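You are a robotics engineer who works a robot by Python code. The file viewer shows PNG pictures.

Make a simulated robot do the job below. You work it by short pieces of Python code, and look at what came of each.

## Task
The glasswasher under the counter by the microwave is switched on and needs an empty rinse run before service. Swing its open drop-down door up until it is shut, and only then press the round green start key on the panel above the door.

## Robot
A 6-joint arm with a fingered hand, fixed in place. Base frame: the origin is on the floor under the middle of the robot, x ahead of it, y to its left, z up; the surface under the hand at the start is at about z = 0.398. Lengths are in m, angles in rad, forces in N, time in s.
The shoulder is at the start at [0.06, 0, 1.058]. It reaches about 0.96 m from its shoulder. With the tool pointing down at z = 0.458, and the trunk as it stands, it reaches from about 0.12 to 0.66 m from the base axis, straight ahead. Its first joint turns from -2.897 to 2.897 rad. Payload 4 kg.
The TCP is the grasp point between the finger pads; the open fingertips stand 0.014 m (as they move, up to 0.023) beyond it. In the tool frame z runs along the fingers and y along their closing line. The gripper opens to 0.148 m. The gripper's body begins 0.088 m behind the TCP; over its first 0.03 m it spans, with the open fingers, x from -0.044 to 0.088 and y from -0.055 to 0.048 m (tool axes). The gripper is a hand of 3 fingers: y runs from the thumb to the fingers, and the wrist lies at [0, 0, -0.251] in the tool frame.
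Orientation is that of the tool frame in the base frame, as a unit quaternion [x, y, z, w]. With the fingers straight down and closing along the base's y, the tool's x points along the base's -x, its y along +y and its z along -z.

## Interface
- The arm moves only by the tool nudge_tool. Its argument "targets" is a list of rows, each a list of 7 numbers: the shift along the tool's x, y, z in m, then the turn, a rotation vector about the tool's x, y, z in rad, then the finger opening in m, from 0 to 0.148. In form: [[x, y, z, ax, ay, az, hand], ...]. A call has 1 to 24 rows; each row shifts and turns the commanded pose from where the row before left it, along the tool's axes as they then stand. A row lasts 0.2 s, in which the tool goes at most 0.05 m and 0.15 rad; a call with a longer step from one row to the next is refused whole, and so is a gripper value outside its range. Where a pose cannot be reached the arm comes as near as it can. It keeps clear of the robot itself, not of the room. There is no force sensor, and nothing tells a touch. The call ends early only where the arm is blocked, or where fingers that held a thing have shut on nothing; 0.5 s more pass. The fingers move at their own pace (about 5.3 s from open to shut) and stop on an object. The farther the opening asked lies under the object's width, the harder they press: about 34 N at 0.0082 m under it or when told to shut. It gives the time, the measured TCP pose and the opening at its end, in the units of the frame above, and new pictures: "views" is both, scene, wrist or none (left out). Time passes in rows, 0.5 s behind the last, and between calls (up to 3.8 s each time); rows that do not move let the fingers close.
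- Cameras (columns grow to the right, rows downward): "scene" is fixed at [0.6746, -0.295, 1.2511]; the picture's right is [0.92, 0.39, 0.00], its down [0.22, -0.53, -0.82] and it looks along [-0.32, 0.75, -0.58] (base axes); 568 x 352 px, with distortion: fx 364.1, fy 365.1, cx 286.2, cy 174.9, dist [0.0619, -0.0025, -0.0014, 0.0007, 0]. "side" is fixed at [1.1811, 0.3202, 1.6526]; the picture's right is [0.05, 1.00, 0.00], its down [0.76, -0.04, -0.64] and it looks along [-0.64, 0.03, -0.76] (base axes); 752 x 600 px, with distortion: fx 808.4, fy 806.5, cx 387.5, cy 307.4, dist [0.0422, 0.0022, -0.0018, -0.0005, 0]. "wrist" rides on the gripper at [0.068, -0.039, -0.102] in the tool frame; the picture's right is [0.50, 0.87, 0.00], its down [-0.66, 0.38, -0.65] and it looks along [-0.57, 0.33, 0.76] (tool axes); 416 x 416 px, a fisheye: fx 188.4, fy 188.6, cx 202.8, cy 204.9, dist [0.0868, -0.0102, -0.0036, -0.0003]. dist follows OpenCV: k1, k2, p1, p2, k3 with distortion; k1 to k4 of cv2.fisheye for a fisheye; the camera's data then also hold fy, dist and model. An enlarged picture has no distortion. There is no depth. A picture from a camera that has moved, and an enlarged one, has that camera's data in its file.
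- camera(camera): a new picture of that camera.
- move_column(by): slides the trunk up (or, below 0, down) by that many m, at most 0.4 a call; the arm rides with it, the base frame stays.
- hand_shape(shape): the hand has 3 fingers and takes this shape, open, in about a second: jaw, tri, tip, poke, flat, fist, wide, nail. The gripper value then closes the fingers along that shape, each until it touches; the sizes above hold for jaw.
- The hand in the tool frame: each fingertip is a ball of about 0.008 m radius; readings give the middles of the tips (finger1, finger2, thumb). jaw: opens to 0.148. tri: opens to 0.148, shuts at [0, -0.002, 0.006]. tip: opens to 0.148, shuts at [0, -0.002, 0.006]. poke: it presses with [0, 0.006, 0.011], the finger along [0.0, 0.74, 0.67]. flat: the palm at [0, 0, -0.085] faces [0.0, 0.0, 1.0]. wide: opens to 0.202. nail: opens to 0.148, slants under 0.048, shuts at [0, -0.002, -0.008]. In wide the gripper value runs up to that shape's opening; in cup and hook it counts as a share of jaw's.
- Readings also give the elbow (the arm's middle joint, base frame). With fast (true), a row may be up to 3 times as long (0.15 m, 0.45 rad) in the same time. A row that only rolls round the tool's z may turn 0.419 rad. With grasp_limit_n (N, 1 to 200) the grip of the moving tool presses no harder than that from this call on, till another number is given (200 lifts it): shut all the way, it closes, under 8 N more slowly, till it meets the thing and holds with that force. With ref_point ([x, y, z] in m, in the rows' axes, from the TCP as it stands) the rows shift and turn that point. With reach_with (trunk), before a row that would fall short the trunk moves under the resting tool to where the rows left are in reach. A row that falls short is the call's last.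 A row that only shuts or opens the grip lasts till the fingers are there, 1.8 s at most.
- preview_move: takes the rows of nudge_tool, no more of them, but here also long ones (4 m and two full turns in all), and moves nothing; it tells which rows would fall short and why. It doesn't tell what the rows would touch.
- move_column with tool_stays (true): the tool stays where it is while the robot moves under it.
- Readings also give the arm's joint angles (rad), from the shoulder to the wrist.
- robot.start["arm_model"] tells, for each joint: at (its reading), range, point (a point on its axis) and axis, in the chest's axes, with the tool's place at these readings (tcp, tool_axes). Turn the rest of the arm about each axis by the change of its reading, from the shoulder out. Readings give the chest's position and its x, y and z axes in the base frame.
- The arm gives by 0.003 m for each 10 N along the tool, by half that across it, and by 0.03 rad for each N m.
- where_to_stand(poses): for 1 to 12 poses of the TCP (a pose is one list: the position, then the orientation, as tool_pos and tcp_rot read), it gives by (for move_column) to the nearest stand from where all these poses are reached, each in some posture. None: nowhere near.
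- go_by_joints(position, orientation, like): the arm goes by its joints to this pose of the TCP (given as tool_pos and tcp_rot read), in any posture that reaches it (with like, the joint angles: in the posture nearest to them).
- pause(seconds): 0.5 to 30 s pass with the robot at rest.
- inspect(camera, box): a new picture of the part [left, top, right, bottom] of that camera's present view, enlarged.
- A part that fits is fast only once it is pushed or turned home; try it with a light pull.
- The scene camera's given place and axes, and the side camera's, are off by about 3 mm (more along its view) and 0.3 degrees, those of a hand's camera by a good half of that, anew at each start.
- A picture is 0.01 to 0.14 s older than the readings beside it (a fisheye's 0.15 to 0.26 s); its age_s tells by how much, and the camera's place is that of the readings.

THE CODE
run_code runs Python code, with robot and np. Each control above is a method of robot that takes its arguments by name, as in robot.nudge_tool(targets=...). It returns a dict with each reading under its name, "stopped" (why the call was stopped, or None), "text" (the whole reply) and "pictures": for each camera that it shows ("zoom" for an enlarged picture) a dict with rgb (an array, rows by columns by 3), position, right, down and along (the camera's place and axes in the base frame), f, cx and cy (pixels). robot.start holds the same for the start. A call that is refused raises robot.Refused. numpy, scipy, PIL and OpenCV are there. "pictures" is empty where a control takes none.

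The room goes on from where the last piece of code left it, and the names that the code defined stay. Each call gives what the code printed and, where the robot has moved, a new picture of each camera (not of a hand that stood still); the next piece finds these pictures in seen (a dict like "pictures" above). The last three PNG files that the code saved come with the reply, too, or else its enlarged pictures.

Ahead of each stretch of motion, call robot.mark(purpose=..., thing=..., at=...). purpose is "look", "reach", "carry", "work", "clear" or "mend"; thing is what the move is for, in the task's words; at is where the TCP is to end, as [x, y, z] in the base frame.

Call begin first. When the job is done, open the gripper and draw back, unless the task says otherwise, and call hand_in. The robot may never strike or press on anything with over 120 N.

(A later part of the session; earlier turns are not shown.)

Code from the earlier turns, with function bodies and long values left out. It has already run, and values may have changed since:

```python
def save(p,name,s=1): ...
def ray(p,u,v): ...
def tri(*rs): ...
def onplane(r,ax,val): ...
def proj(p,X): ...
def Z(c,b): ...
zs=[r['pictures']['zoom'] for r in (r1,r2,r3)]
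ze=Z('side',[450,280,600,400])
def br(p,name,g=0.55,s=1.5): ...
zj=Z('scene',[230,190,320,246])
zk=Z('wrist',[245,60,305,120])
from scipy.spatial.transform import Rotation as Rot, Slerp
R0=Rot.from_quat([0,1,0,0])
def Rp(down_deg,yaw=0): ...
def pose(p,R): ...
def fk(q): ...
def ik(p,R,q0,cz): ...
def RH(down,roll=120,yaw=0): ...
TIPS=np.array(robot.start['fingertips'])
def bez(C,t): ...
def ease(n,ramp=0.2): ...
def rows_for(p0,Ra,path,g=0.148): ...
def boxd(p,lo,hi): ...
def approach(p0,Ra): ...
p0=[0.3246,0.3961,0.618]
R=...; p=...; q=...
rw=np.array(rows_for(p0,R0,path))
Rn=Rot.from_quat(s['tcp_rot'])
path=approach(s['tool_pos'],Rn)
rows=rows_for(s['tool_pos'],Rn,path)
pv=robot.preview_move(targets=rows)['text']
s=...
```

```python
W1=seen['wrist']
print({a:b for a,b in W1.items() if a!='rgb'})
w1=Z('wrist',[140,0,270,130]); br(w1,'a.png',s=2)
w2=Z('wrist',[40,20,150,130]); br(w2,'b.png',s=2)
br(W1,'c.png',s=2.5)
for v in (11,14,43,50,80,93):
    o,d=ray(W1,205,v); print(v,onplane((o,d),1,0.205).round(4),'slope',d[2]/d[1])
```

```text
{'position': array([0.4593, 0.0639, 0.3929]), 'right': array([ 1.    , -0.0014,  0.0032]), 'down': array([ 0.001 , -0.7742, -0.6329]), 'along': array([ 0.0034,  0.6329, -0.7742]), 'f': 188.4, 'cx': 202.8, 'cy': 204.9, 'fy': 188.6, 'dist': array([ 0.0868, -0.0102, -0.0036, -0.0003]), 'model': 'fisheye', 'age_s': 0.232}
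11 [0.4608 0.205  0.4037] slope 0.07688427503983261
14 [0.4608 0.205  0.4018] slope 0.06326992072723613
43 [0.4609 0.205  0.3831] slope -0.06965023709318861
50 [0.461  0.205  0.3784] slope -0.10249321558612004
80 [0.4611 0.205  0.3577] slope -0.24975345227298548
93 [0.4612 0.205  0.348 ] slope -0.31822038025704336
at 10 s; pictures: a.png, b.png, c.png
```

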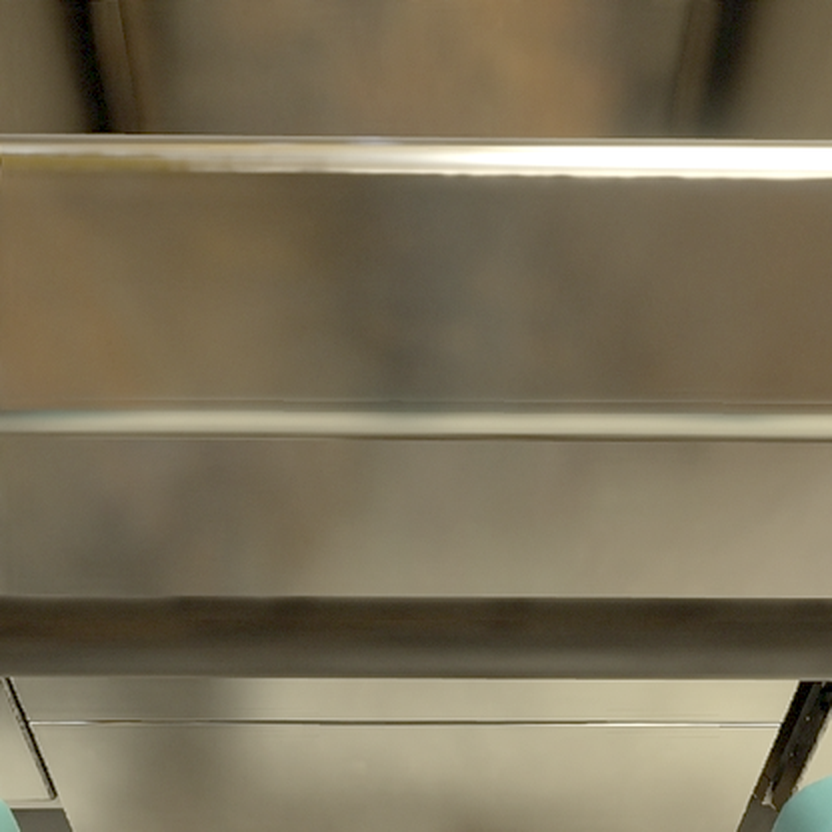

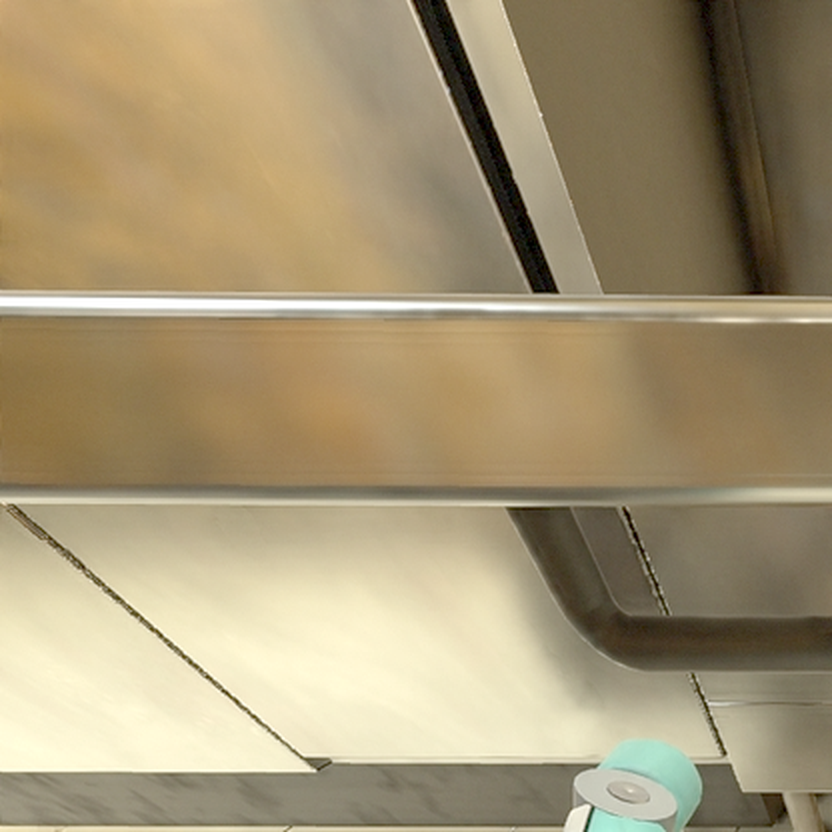

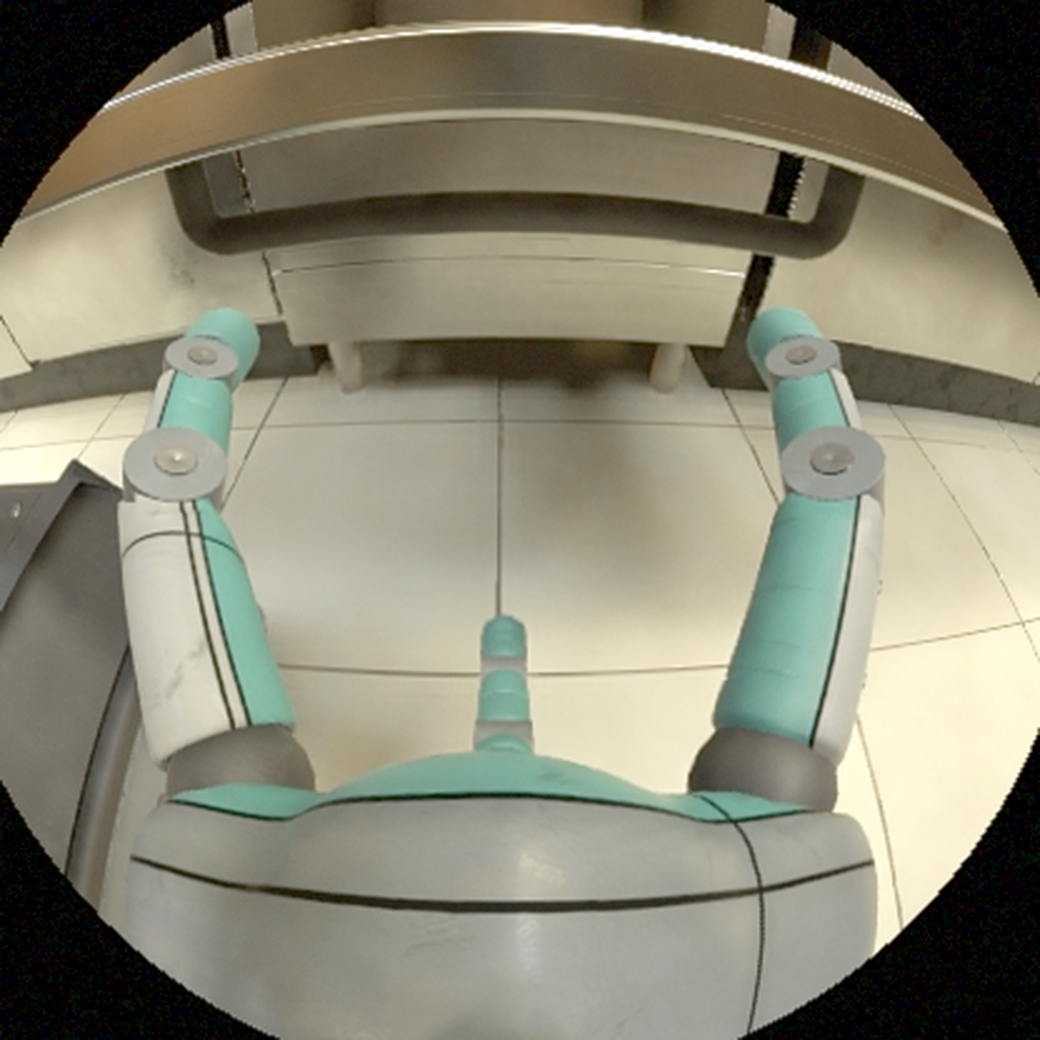

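```python
MID=(TIPS[0]+TIPS[2])/2
def tcp_for(tip,R): return np.array(tip)-R.apply(MID)
def cur(s): return np.array(s['tool_pos']),Rot.from_quat(s['tcp_rot'])
p,R=cur(s); print(p+R.apply(MID))
goal=tcp_for([0.46,0.216,0.359],RH(10))
robot.mark(purpose='reach',thing='glasswasher door',at=goal.tolist())
path=[(p+(goal-p)*t,R) for t in ease(5,0.3)]
s=robot.nudge_tool(targets=rows_for(p,R,path)); print(s['text'])
p,R=cur(s); print(p+R.apply(MID))
```

```text
[0.45853639 0.16428881 0.33663165]
clock: 11.6
tool_pos: [0.461, 0.2008, 0.3205]
tcp_rot: [0.663, 0.381, 0.323, -0.558]
grip_width: 0.1479
shape: jaw
fingertips: [[0.0707, 0.0412, 0.006], [-0.0709, 0.0412, 0.0061], [-0.0002, -0.0824, 0.0064]]
joint angles: [0.113, 1.681, 0.0, 1.527, 0.965, 1.672, -1.62]
elbow: [0.4406, -0.0429, 0.677]
joints allow a turn about the tool's z of: [4.538, -1.396]
trunk travel left (down, up): [-0.189, 0.401]
chest position: [0.0004, -0.0004, 0.7576]
chest axes: [[1.0, 0.0, -0.0007], [0.0, 1.0, -0.0003], [0.0007, 0.0003, 1.0]]
[0.46086227 0.21380981 0.35969296]
at 12 s; pictures: scene, wrist, side
```

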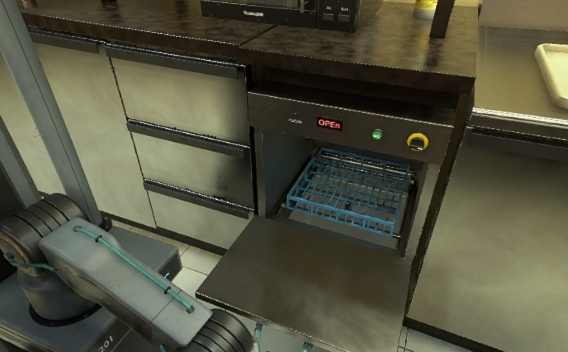

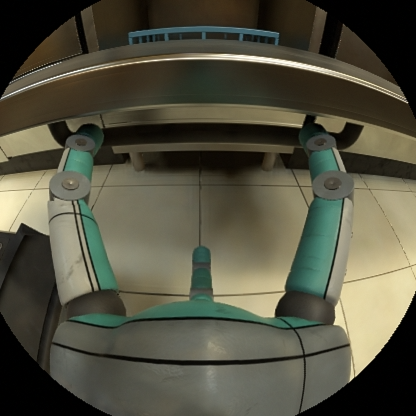

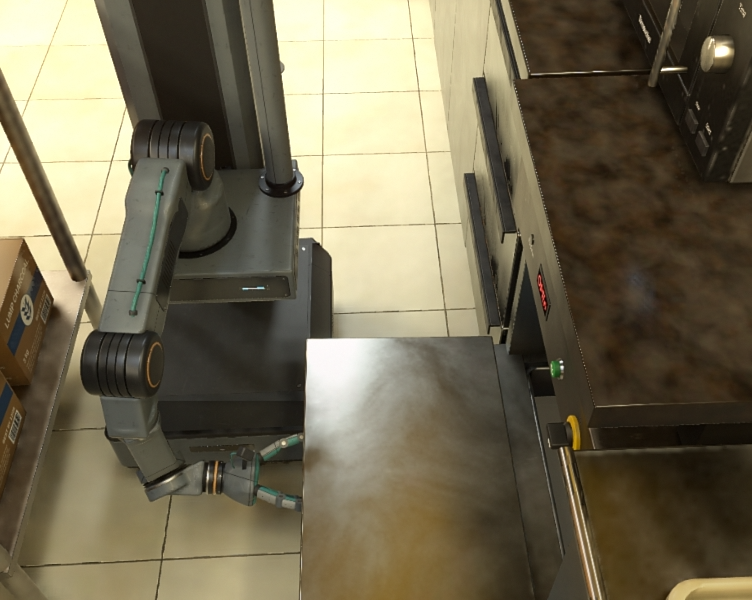

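```python
W2=seen['wrist']
w3=Z('wrist',[140,30,270,160]); br(w3,'a.png',s=2)
br(W2,'c.png',s=2.5)
z5=Z('side',[200,410,350,530]); br(z5,'b.png',g=0.8,s=1.2)
```

```text
at 12 s; pictures: a.png, c.png, b.png
```

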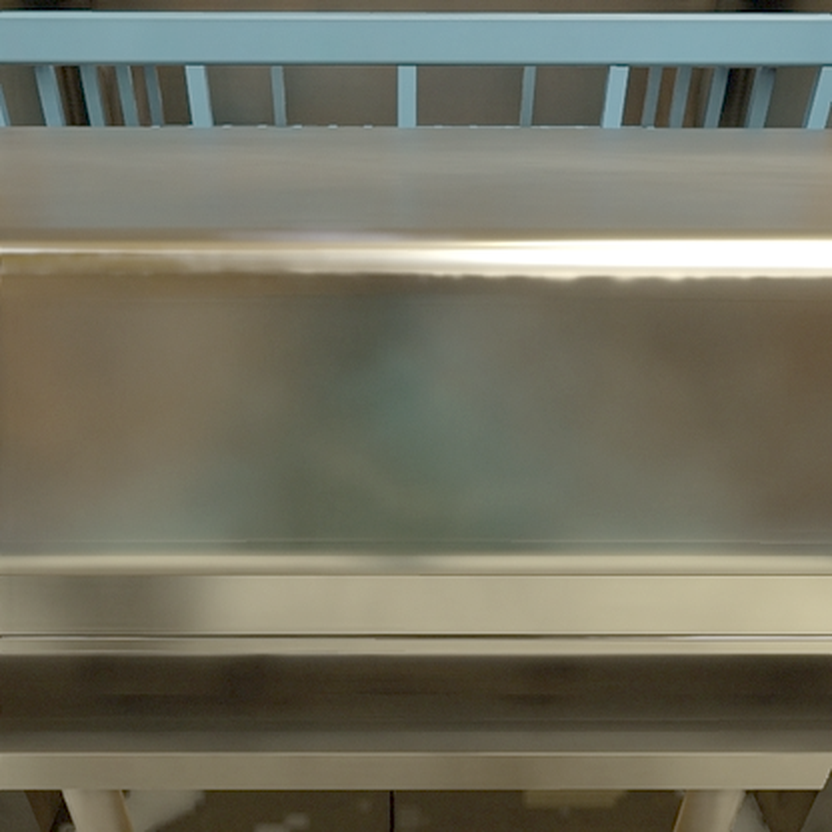

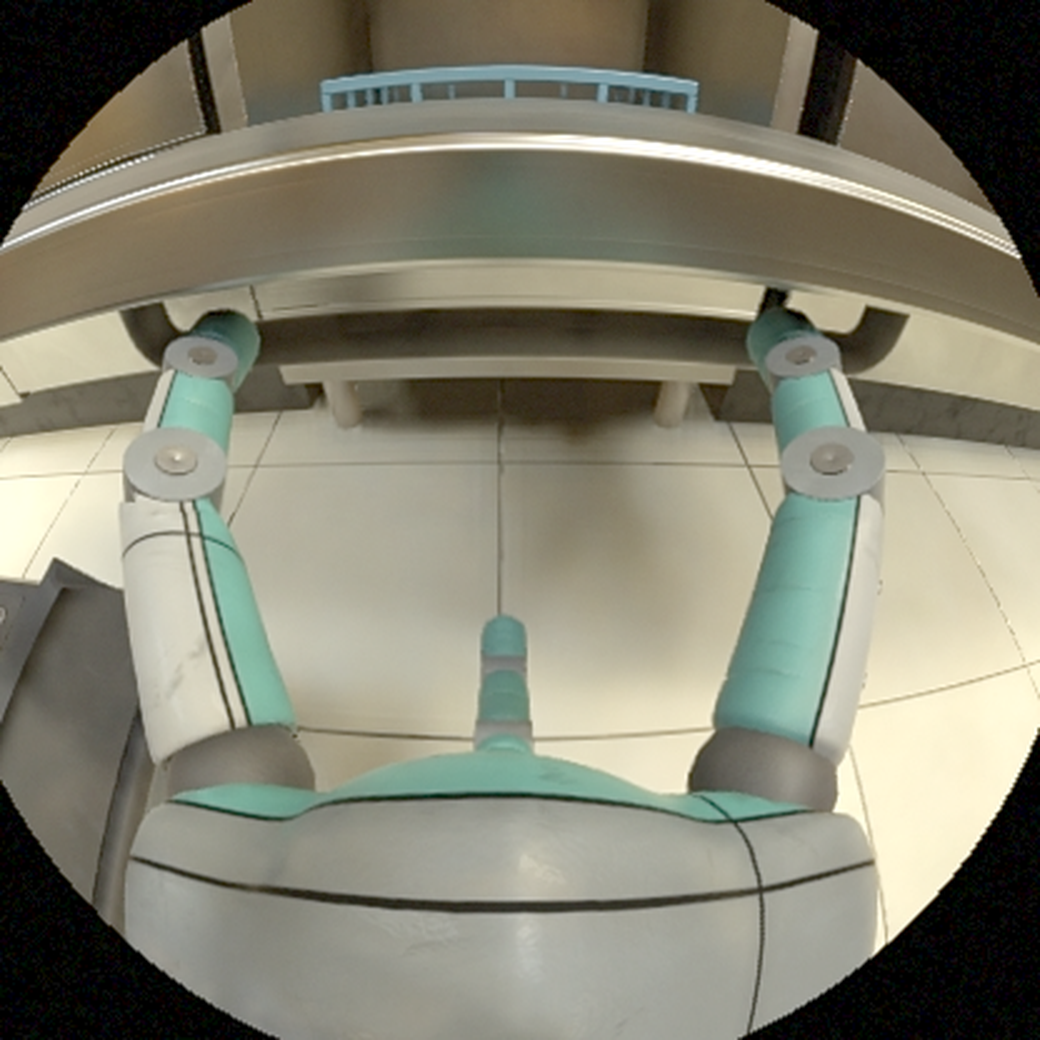

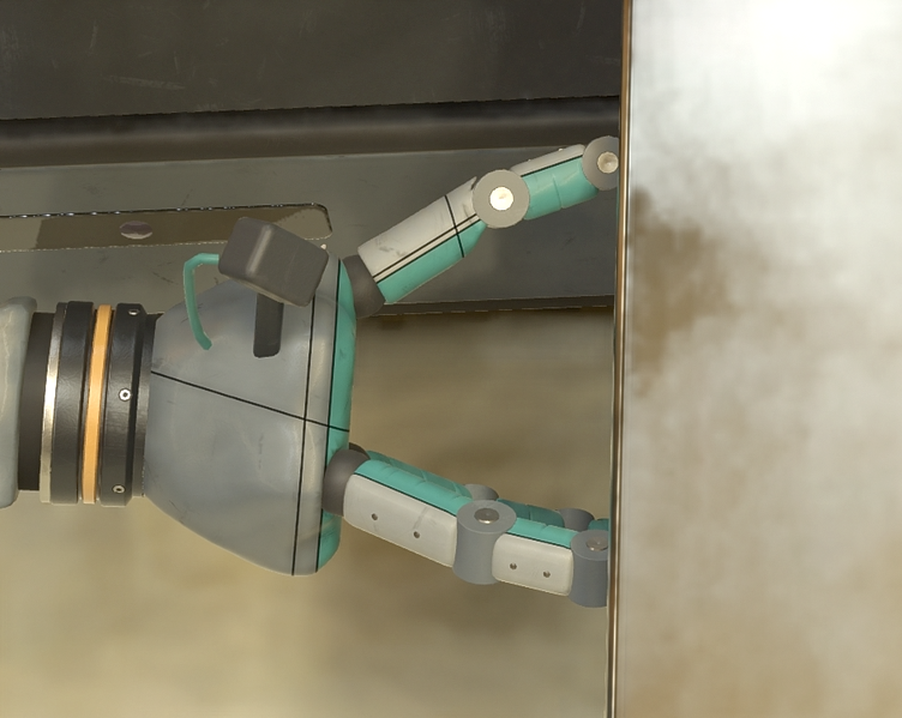

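```python
def r2d(p,u,v):
    o,d=ray(p,u,v);o=o.copy();d=d.copy();o[0]=0;d[0]=0;return o,d/np.linalg.norm(d)
print('edge top',tri(r2d(w1,204,160/2),r2d(w3,204,258/2)))
print('edge low line',tri(r2d(w1,204,402/2),r2d(w3,204,542/2)))
print('edge bottom',tri(r2d(w1,204,438/2),r2d(w3,204,574/2)))
print('handle',tri(r2d(w1,204,637/2),r2d(w3,204,703/2)))
def ang(a,b): return np.arccos(a[1]@b[1])
print(ang(r2d(w1,204,597/2),r2d(w1,204,678/2)),ang(r2d(w3,204,654/2),r2d(w3,204,752/2)))
print(W1['position'],W2['position'])
print('edge w/ scene',tri(r2d(w1,204,160/2),r2d(w3,204,258/2),r2d(zs[1],300,282)))
print('edge w/ side',tri(r2d(w1,204,160/2),r2d(w3,204,258/2),r2d(z5,617/1.2,400/1.2)))
print('hinge top edge',tri(r2d(w3,204,127/2),r2d(ze,211,280)),tri(r2d(w3,204,127/2),r2d(zj,316/2,312/2)),tri(r2d(w3,204,127/2),r2d(zk,324/2,434/2)))
```

```text
edge top (array([0.        , 0.19511588, 0.4035157 ]), [1.3357370765021415e-16, 7.45931094670027e-17])
edge low line (array([0.        , 0.19515756, 0.38448507]), [4.336808689942018e-17, 6.938893903907228e-18])
edge bottom (array([0.        , 0.19764266, 0.38076847]), [1.6479873021779667e-16, 1.5265566588595902e-16])
handle (array([0.        , 0.23780222, 0.34551373]), [2.706168622523819e-16, 2.2898349882893854e-16])
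0.0827474292776022 0.10335473816967425
[0.4593 0.0639 0.3929] [0.4597 0.1133 0.4138]
edge w/ scene (array([0.        , 0.19740726, 0.40347985]), [0.0002205098815345318, 0.0002502073202531249, 5.665547799377224e-05])
edge w/ side (array([0.        , 0.20754203, 0.40323134]), [0.0012854715484356596, 0.0012676349217453226, 0.00026281457796277496])
hinge top edge (array([0.        , 0.57382522, 0.39228844]), [3.122502256758253e-17, 8.326672684688674e-17]) (array([0.        , 0.56012161, 0.39292855]), [1.8388068845354155e-16, 1.1102230246251565e-16]) (array([0.        , 0.5641599 , 0.39273992]), [1.1449174941446927e-16, 1.1102230246251565e-16])
at 12 s; pictures: none, as the robot has not moved
```

```python
H=np.array([0.567,0.367])
def tip_at(th,r=0.351,H=H,off=0.008):
    t=np.radians(th);yz=H+r*np.array([-np.cos(t),np.sin(t)])+off*np.array([-np.sin(t),-np.cos(t)]);return np.array([0.46,*yz])
p,R=cur(s)
path=[]
for t in ease(24,0.2):
    th=0.3+74.7*t; Rt=RH(10+10*t*t)
    path.append((tcp_for(tip_at(th),Rt),Rt))
rows=rows_for(p,R,path)
pv=robot.preview_move(targets=rows)['text'];print(pv)
if pv.startswith('every row'):
    robot.mark(purpose='work',thing='glasswasher door',at=path[-1][0].tolist())
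    s=robot.nudge_tool(targets=rows); print(s['text'])
    p,R=cur(s); print(p+R.apply(MID),tip_at(75))
```

```text
every row is in reach
fingertips at the last pose, as now bent (base frame): [[0.53, 0.47, 0.704], [0.459, 0.428, 0.588], [0.388, 0.47, 0.703]]
clock: 16.8
tool_pos: [0.4605, 0.4499, 0.6677]
tcp_rot: [0.709, 0.409, 0.288, -0.498]
grip_width: 0.148
shape: jaw
fingertips: [[0.0707, 0.0412, 0.006], [-0.0709, 0.0412, 0.0061], [-0.0002, -0.0824, 0.0064]]
joint angles: [-0.489, 0.737, 0.0, 1.984, 1.536, 1.248, -0.97]
elbow: [0.317, 0.1358, 1.0242]
joints allow a turn about the tool's z of: [3.84, -1.92]
trunk travel left (down, up): [-0.189, 0.401]
chest position: [0.0007, 0.0005, 0.7568]
chest axes: [[1.0, 0.0, -0.0005], [0.0, 1.0, -0.0009], [0.0005, 0.0009, 1.0]]
[0.46029144 0.46956222 0.70401413] [0.46       0.46842711 0.70396941]
at 17 s; pictures: scene, wrist, side
```

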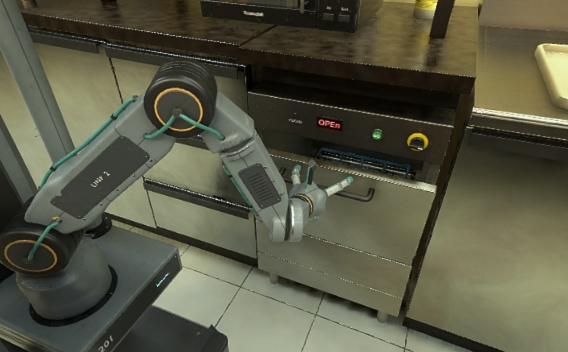

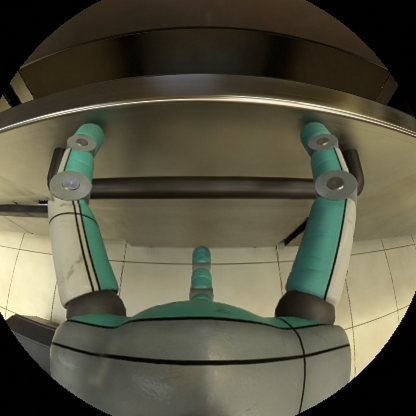

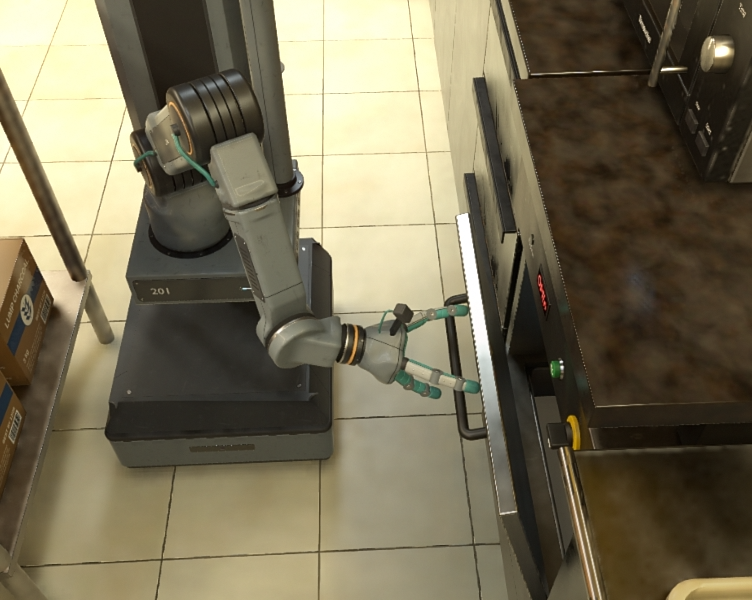

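```python
W3=seen['wrist']
a1=Z('scene',[330,130,460,210]); br(a1,'a.png',g=0.7,s=2)
a2=Z('side',[440,360,640,530]); br(a2,'b.png',g=0.7,s=1.5)
br(W3,'c.png',s=2.5)
```

```text
at 17 s; pictures: a.png, b.png, c.png
```

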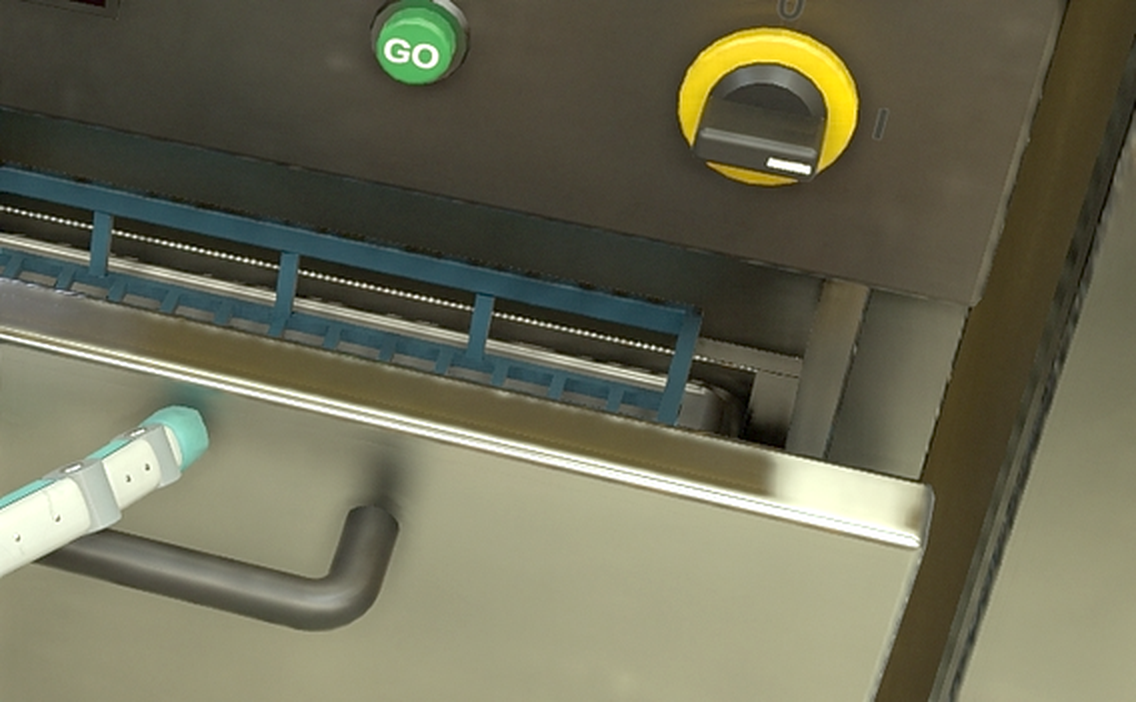

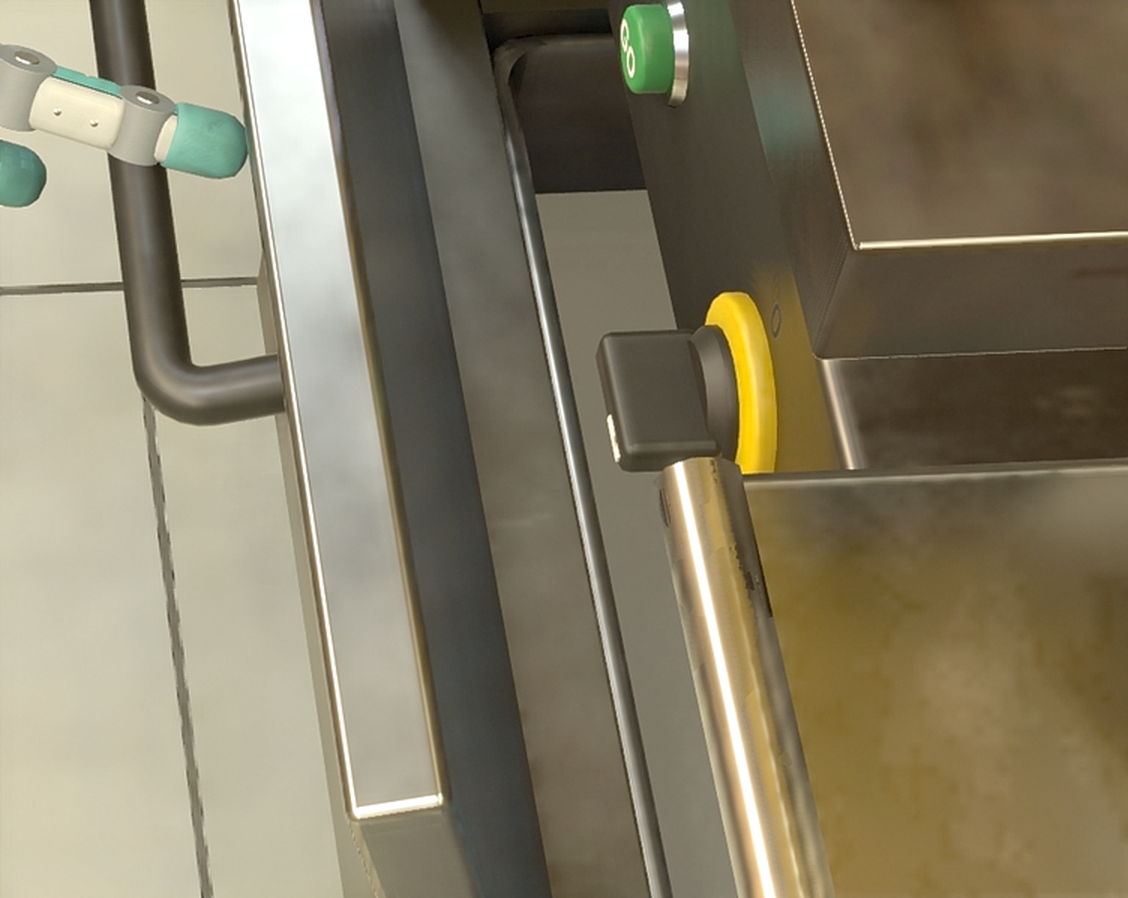

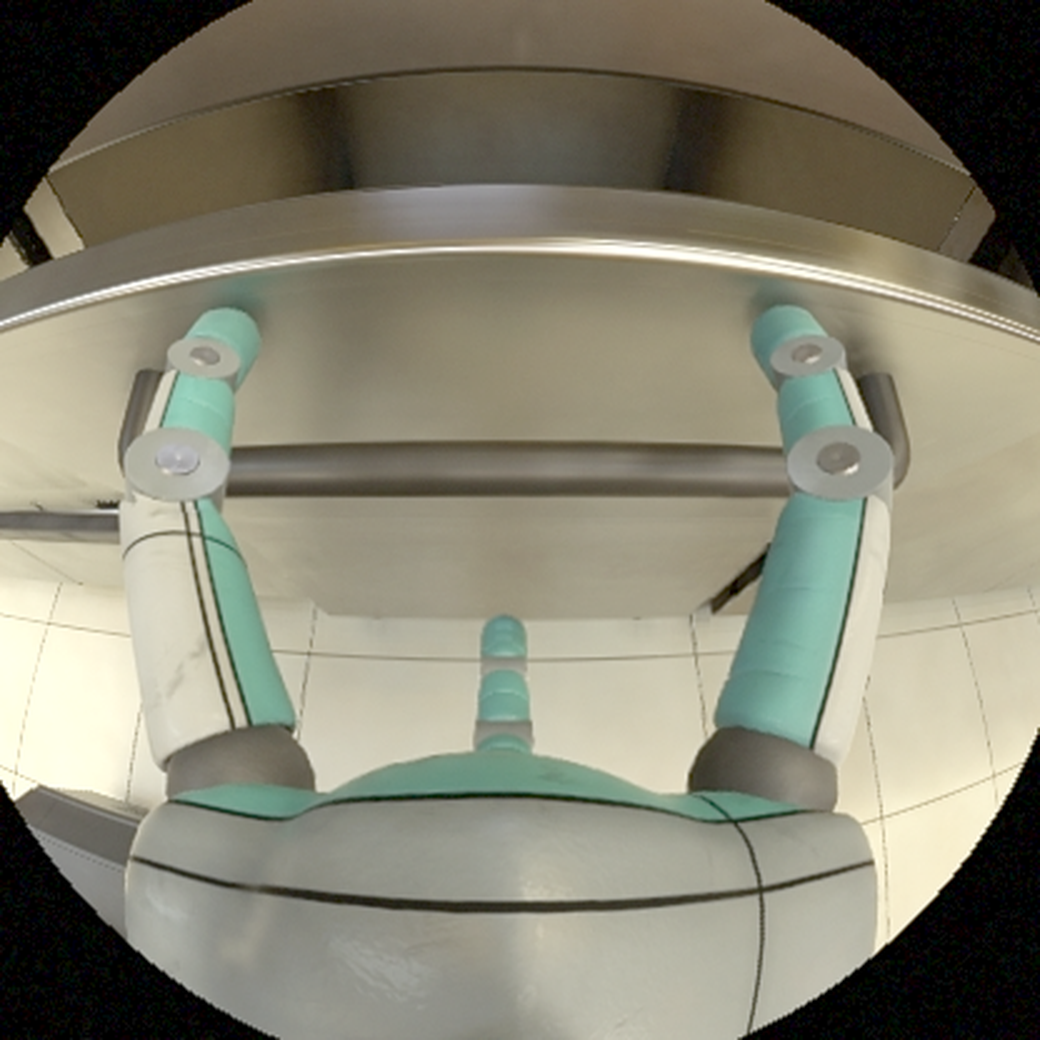

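```python
p,R=cur(s)
print('tip true',p+R.apply(TIPS[0]),'seen',tri(ray(a1,181/2,432/2),ray(a2,218/1.5,147/1.5)))
print('door top corner',tri(ray(a1,920/2,546/2),ray(a2,354/1.5,817/1.5)))
print('door top edge wrist+scene',tri(r2d(a1,920/2,546/2),r2d(W3,510/2.5,248/2.5)),tri(r2d(a2,354/1.5,817/1.5),r2d(W3,510/2.5,248/2.5)))
print('panel lower edge',tri(r2d(a1,400/2,189/2),r2d(W3,510/2.5,70/2.5)),tri(r2d(a2,646/1.5,190/1.5),r2d(W3,510/2.5,70/2.5)),tri(r2d(a2,646/1.5,190/1.5),r2d(a1,400/2,189/2)))
print('knob',tri(ray(a1,702/2,131/2),ray(a2,606/1.5,336/1.5)),tri(ray(a1,790/2,165/2),ray(a2,613/1.5,438/1.5)))
```

```text
tip true [0.53153657 0.46923804 0.70391844] seen (array([0.53072102, 0.47563045, 0.69658194]), [0.0015171371584049868, 0.0015171371584049975])
door top corner (array([0.73390283, 0.48281838, 0.71100243]), [0.0006768895450512719, 0.0006768895450511752])
door top edge wrist+scene (array([0.        , 0.4376081 , 0.74284671]), [8.326672684688674e-16, 7.840950111415168e-16]) (array([0.        , 0.48123236, 0.71843439]), [0.0, 1.457167719820518e-16])
panel lower edge (array([0.        , 0.55848855, 0.74449876]), [5.551115123125783e-17, 7.979727989493313e-17]) (array([0.        , 0.57541765, 0.74155754]), [2.7755575615628914e-17, 1.249000902703301e-16]) (array([0.        , 0.57780577, 0.73303272]), [3.3306690738754696e-16, 3.885780586188048e-16])
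knob (array([0.65289004, 0.54528371, 0.78996677]), [0.0007450176896892787, 0.000745017689689183]) (array([0.67791576, 0.54313755, 0.78583024]), [0.0007458411489951187, 0.0007458411489952641])
at 17 s; pictures: none, as the robot has not moved
```

```python
p,R=cur(s)
t0=p+R.apply(MID)
path=[(tcp_for(bez([t0,[0.46,0.517,0.716],[0.46,0.565,0.716]],t),R),R) for t in np.cumsum([1,2,2.6,2.6,2.4,2,1.5,1,0.7,0.4])/16.2]
robot.mark(purpose='work',thing='glasswasher door',at=path[-1][0].tolist())
s=robot.nudge_tool(targets=rows_for(p,R,path),views='both'); print(s['text'])
p,R=cur(s); print(p+R.apply(MID))
a1=Z('scene',[300,105,460,205]); br(a1,'a.png',g=0.7,s=2)
a2=Z('side',[460,230,660,470]); br(a2,'b.png',g=0.7,s=1.5)
W4=s['pictures']['wrist'];br(W4,'c.png',s=2.5)
```

```text
clock: 19.3
tool_pos: [0.4579, 0.5435, 0.6791]
tcp_rot: [0.707, 0.409, 0.29, -0.499]
grip_width: 0.1464
shape: jaw
fingertips: [[0.0707, 0.0412, 0.006], [-0.0709, 0.0412, 0.0061], [0.0002, -0.0818, 0.0049]]
joint angles: [-0.656, 0.789, 0.0, 1.789, 1.665, 1.103, -0.799]
elbow: [0.3022, 0.1874, 1.0064]
joints allow a turn about the tool's z of: [3.665, -2.094]
trunk travel left (down, up): [-0.189, 0.401]
chest position: [0.0005, -0.0, 0.7568]
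chest axes: [[1.0, -0.0002, -0.0002], [0.0002, 1.0, -0.0004], [0.0002, 0.0004, 1.0]]
[0.45757193 0.56297877 0.71551198]
at 19 s; pictures: scene, wrist, side, a.png, b.png, c.png
```

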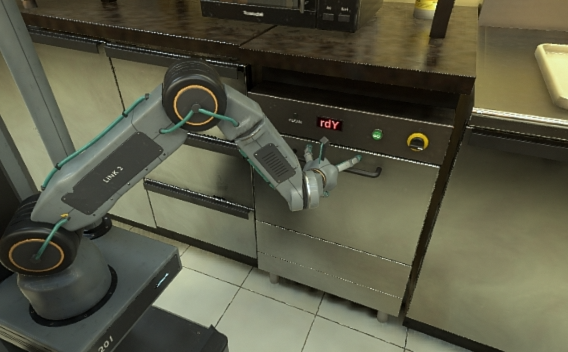

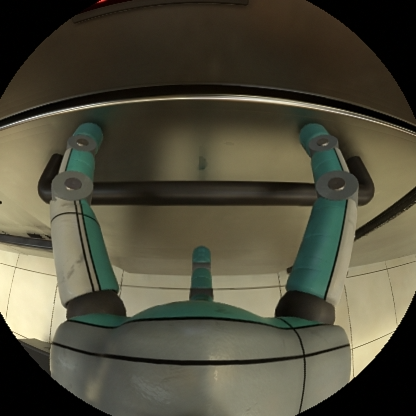

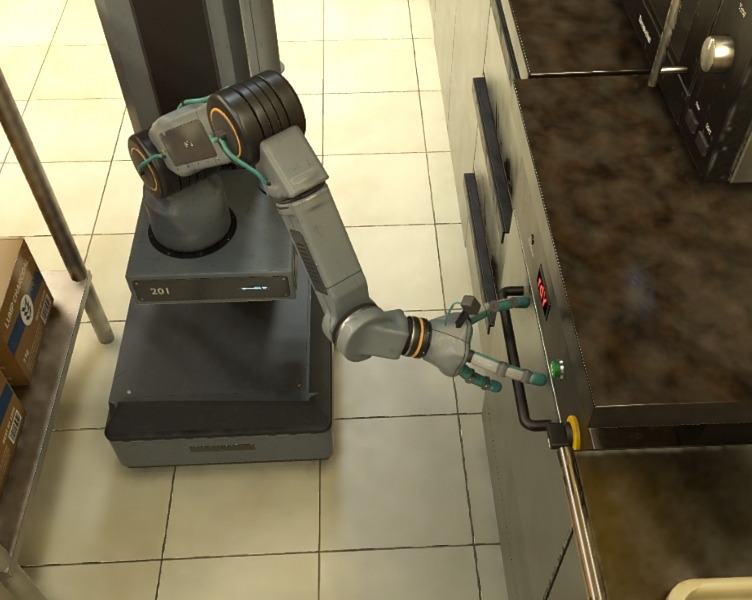

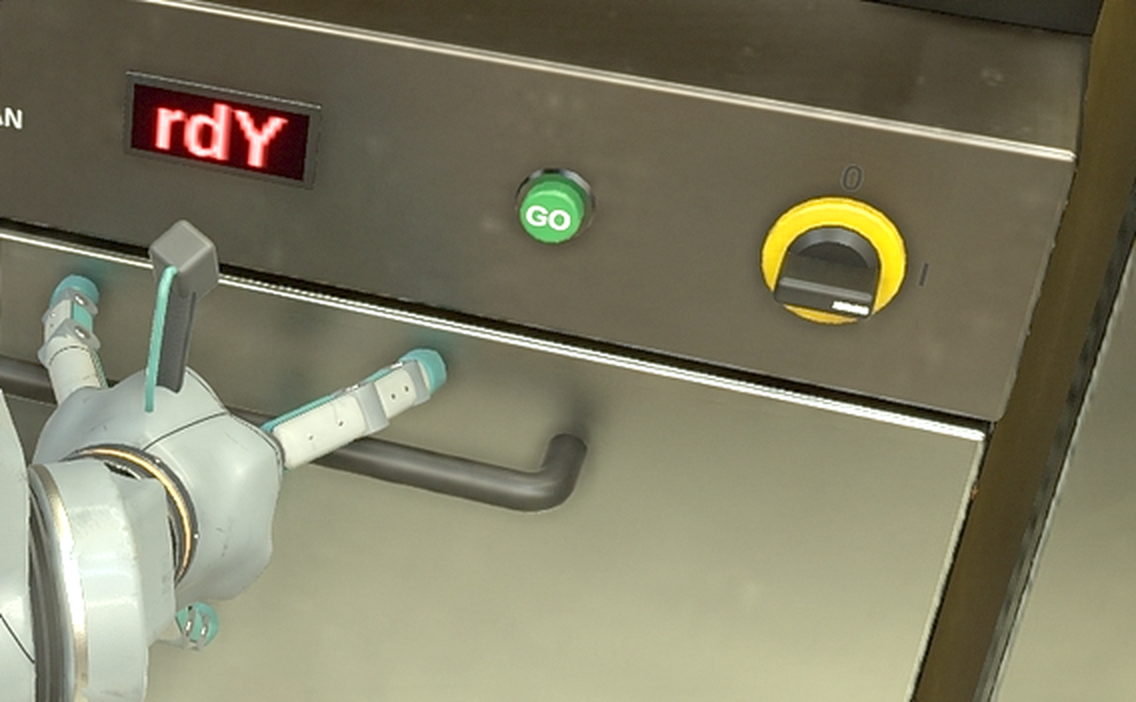

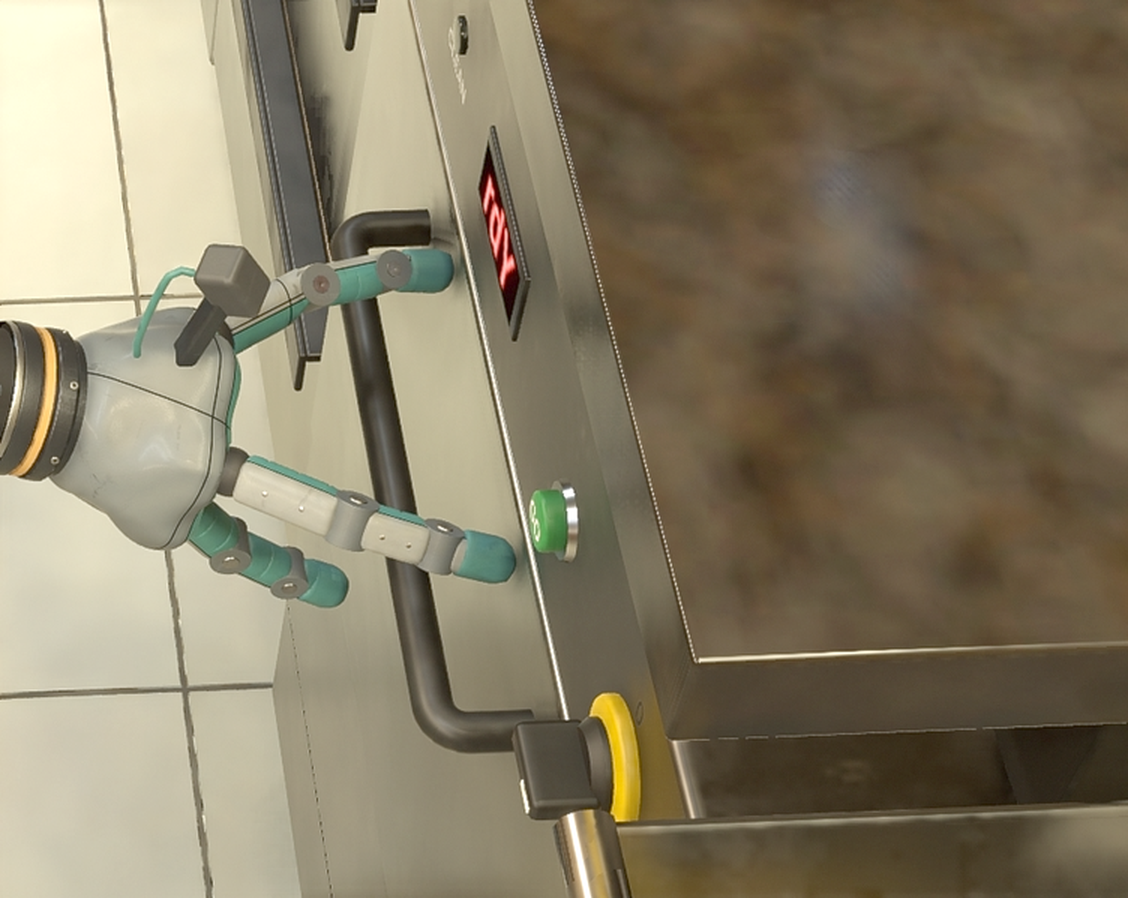

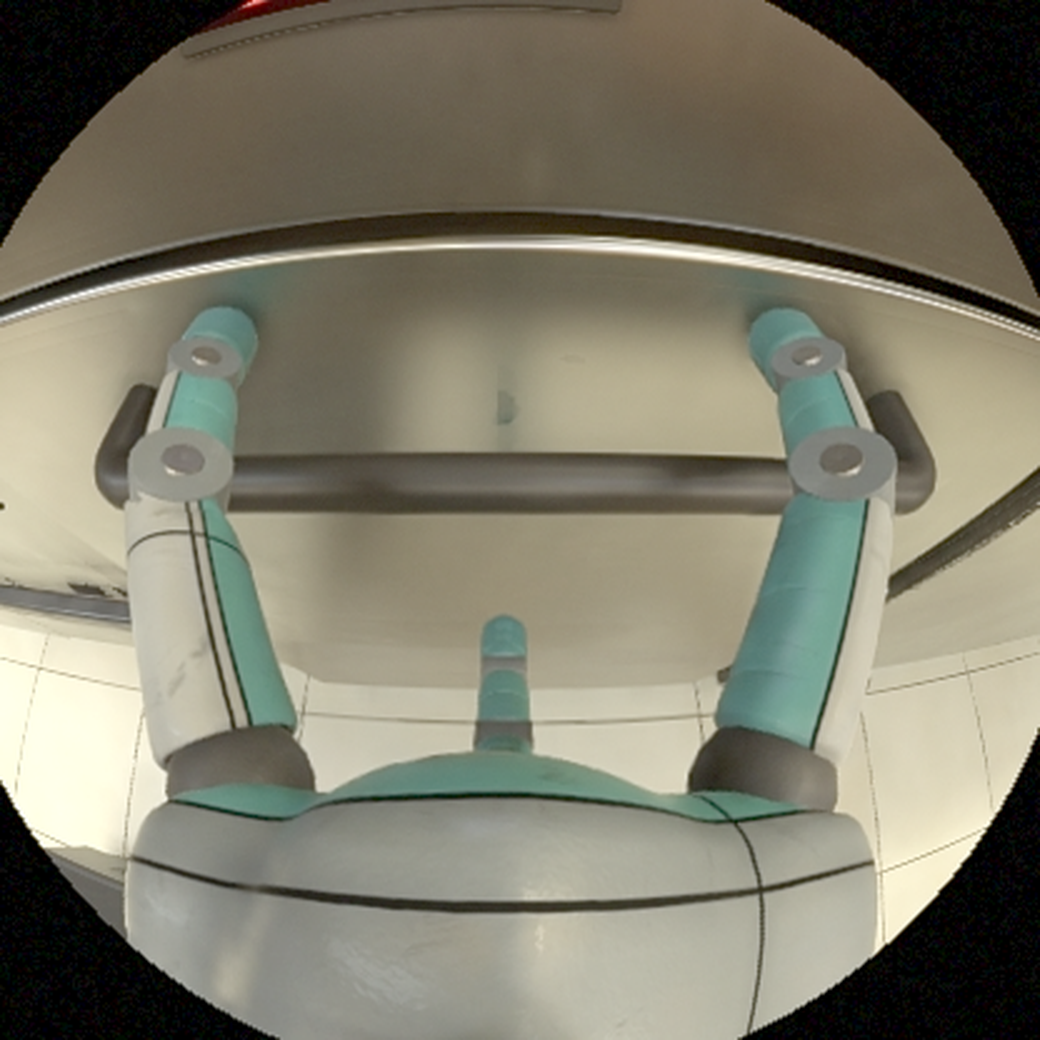

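```python
p,R=cur(s)
print('tip true',p+R.apply(s['fingertips'][0]),'seen',tri(ray(a1,423/2,371/2),ray(a2,493/1.5,559/1.5)))
sl=Slerp([0,1],Rot.concatenate([R,RH(0)]))
path=[(bez([p,[0.46,0.475,0.70],[0.55,0.47,0.785],[0.568,0.495,0.792]],t),sl(min(t,1))) for t in ease(12,0.25)]
for pp,RR in path:
    T=pp+RR.apply(TIPS)
    print(pp.round(3),'handle',boxd(T,[0.32,0.528,0.682],[0.60,0.572,0.70]).round(3),'knob',boxd(T,[0.64,0.536,0.765],[0.70,0.572,0.82]).min().round(3),T[:,1].max().round(3))
rows=rows_for(p,R,path)
pv=robot.preview_move(targets=rows)['text'];print(pv)
if pv.startswith('every row'):
    robot.mark(purpose='reach',thing='green start key',at=path[-1][0].tolist())
    s=robot.nudge_tool(targets=rows); print(s['stopped'])
    s=robot.hand_shape(shape='poke'); print(s['text'])
    a1=Z('scene',[320,100,440,175]); br(a1,'a.png',g=0.7,s=2)
    a2=Z('side',[450,300,620,460]); br(a2,'b.png',g=0.7,s=1.5)
```

```text
tip true [0.52881708 0.56267018 0.71564042] seen (array([0.528372  , 0.56994682, 0.70661466]), [0.00088890487230707, 0.0008889048723068128])
[0.458 0.54  0.68 ] handle [0.017 0.082 0.017] knob 0.121 0.559
[0.46  0.529 0.685] handle [0.022 0.079 0.022] knob 0.118 0.548
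[0.466 0.514 0.694] handle [0.032 0.075 0.032] knob 0.109 0.532
[0.477 0.5   0.708] handle [0.048 0.069 0.048] knob 0.096 0.517
[0.491 0.49  0.724] handle [0.067 0.062 0.067] knob 0.084 0.505
[0.507 0.484 0.741] handle [0.086 0.057 0.086] knob 0.073 0.497
[0.524 0.481 0.757] handle [0.103 0.052 0.103] knob 0.063 0.493
[0.54  0.482 0.771] handle [0.117 0.048 0.117] knob 0.053 0.492
[0.554 0.485 0.783] handle [0.13  0.041 0.128] knob 0.045 0.494
[0.563 0.49  0.789] handle [0.138 0.035 0.134] knob 0.041 0.497
[0.567 0.494 0.792] handle [0.14  0.03  0.135] knob 0.038 0.5
[0.568 0.495 0.792] handle [0.141 0.029 0.136] knob 0.037 0.501
every row is in reach
fingertips at the last pose, as now bent (base frame): [[0.64, 0.505, 0.832], [0.569, 0.504, 0.71], [0.497, 0.504, 0.833]]
None
clock: 24.4
tool_pos: [0.5683, 0.4977, 0.7899]
tcp_rot: [0.617, 0.356, 0.349, -0.61]
grip_width: 0.0
shape: poke
fingertips: [[0.0153, 0.0078, -0.0307], [-0.0152, 0.0074, -0.03], [-0.0001, 0.0026, 0.0053]]
joint angles: [-0.45, 0.846, 0.0, 1.51, 1.456, 1.487, -0.737]
elbow: [0.3485, 0.1395, 0.9902]
trunk travel left (down, up): [-0.189, 0.401]
chest position: [0.0008, 0.0006, 0.7568]
chest axes: [[1.0, 0.0, -0.0007], [0.0, 1.0, -0.001], [0.0007, 0.001, 1.0]]
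at 24 s; pictures: scene, wrist, side, a.png, b.png
```

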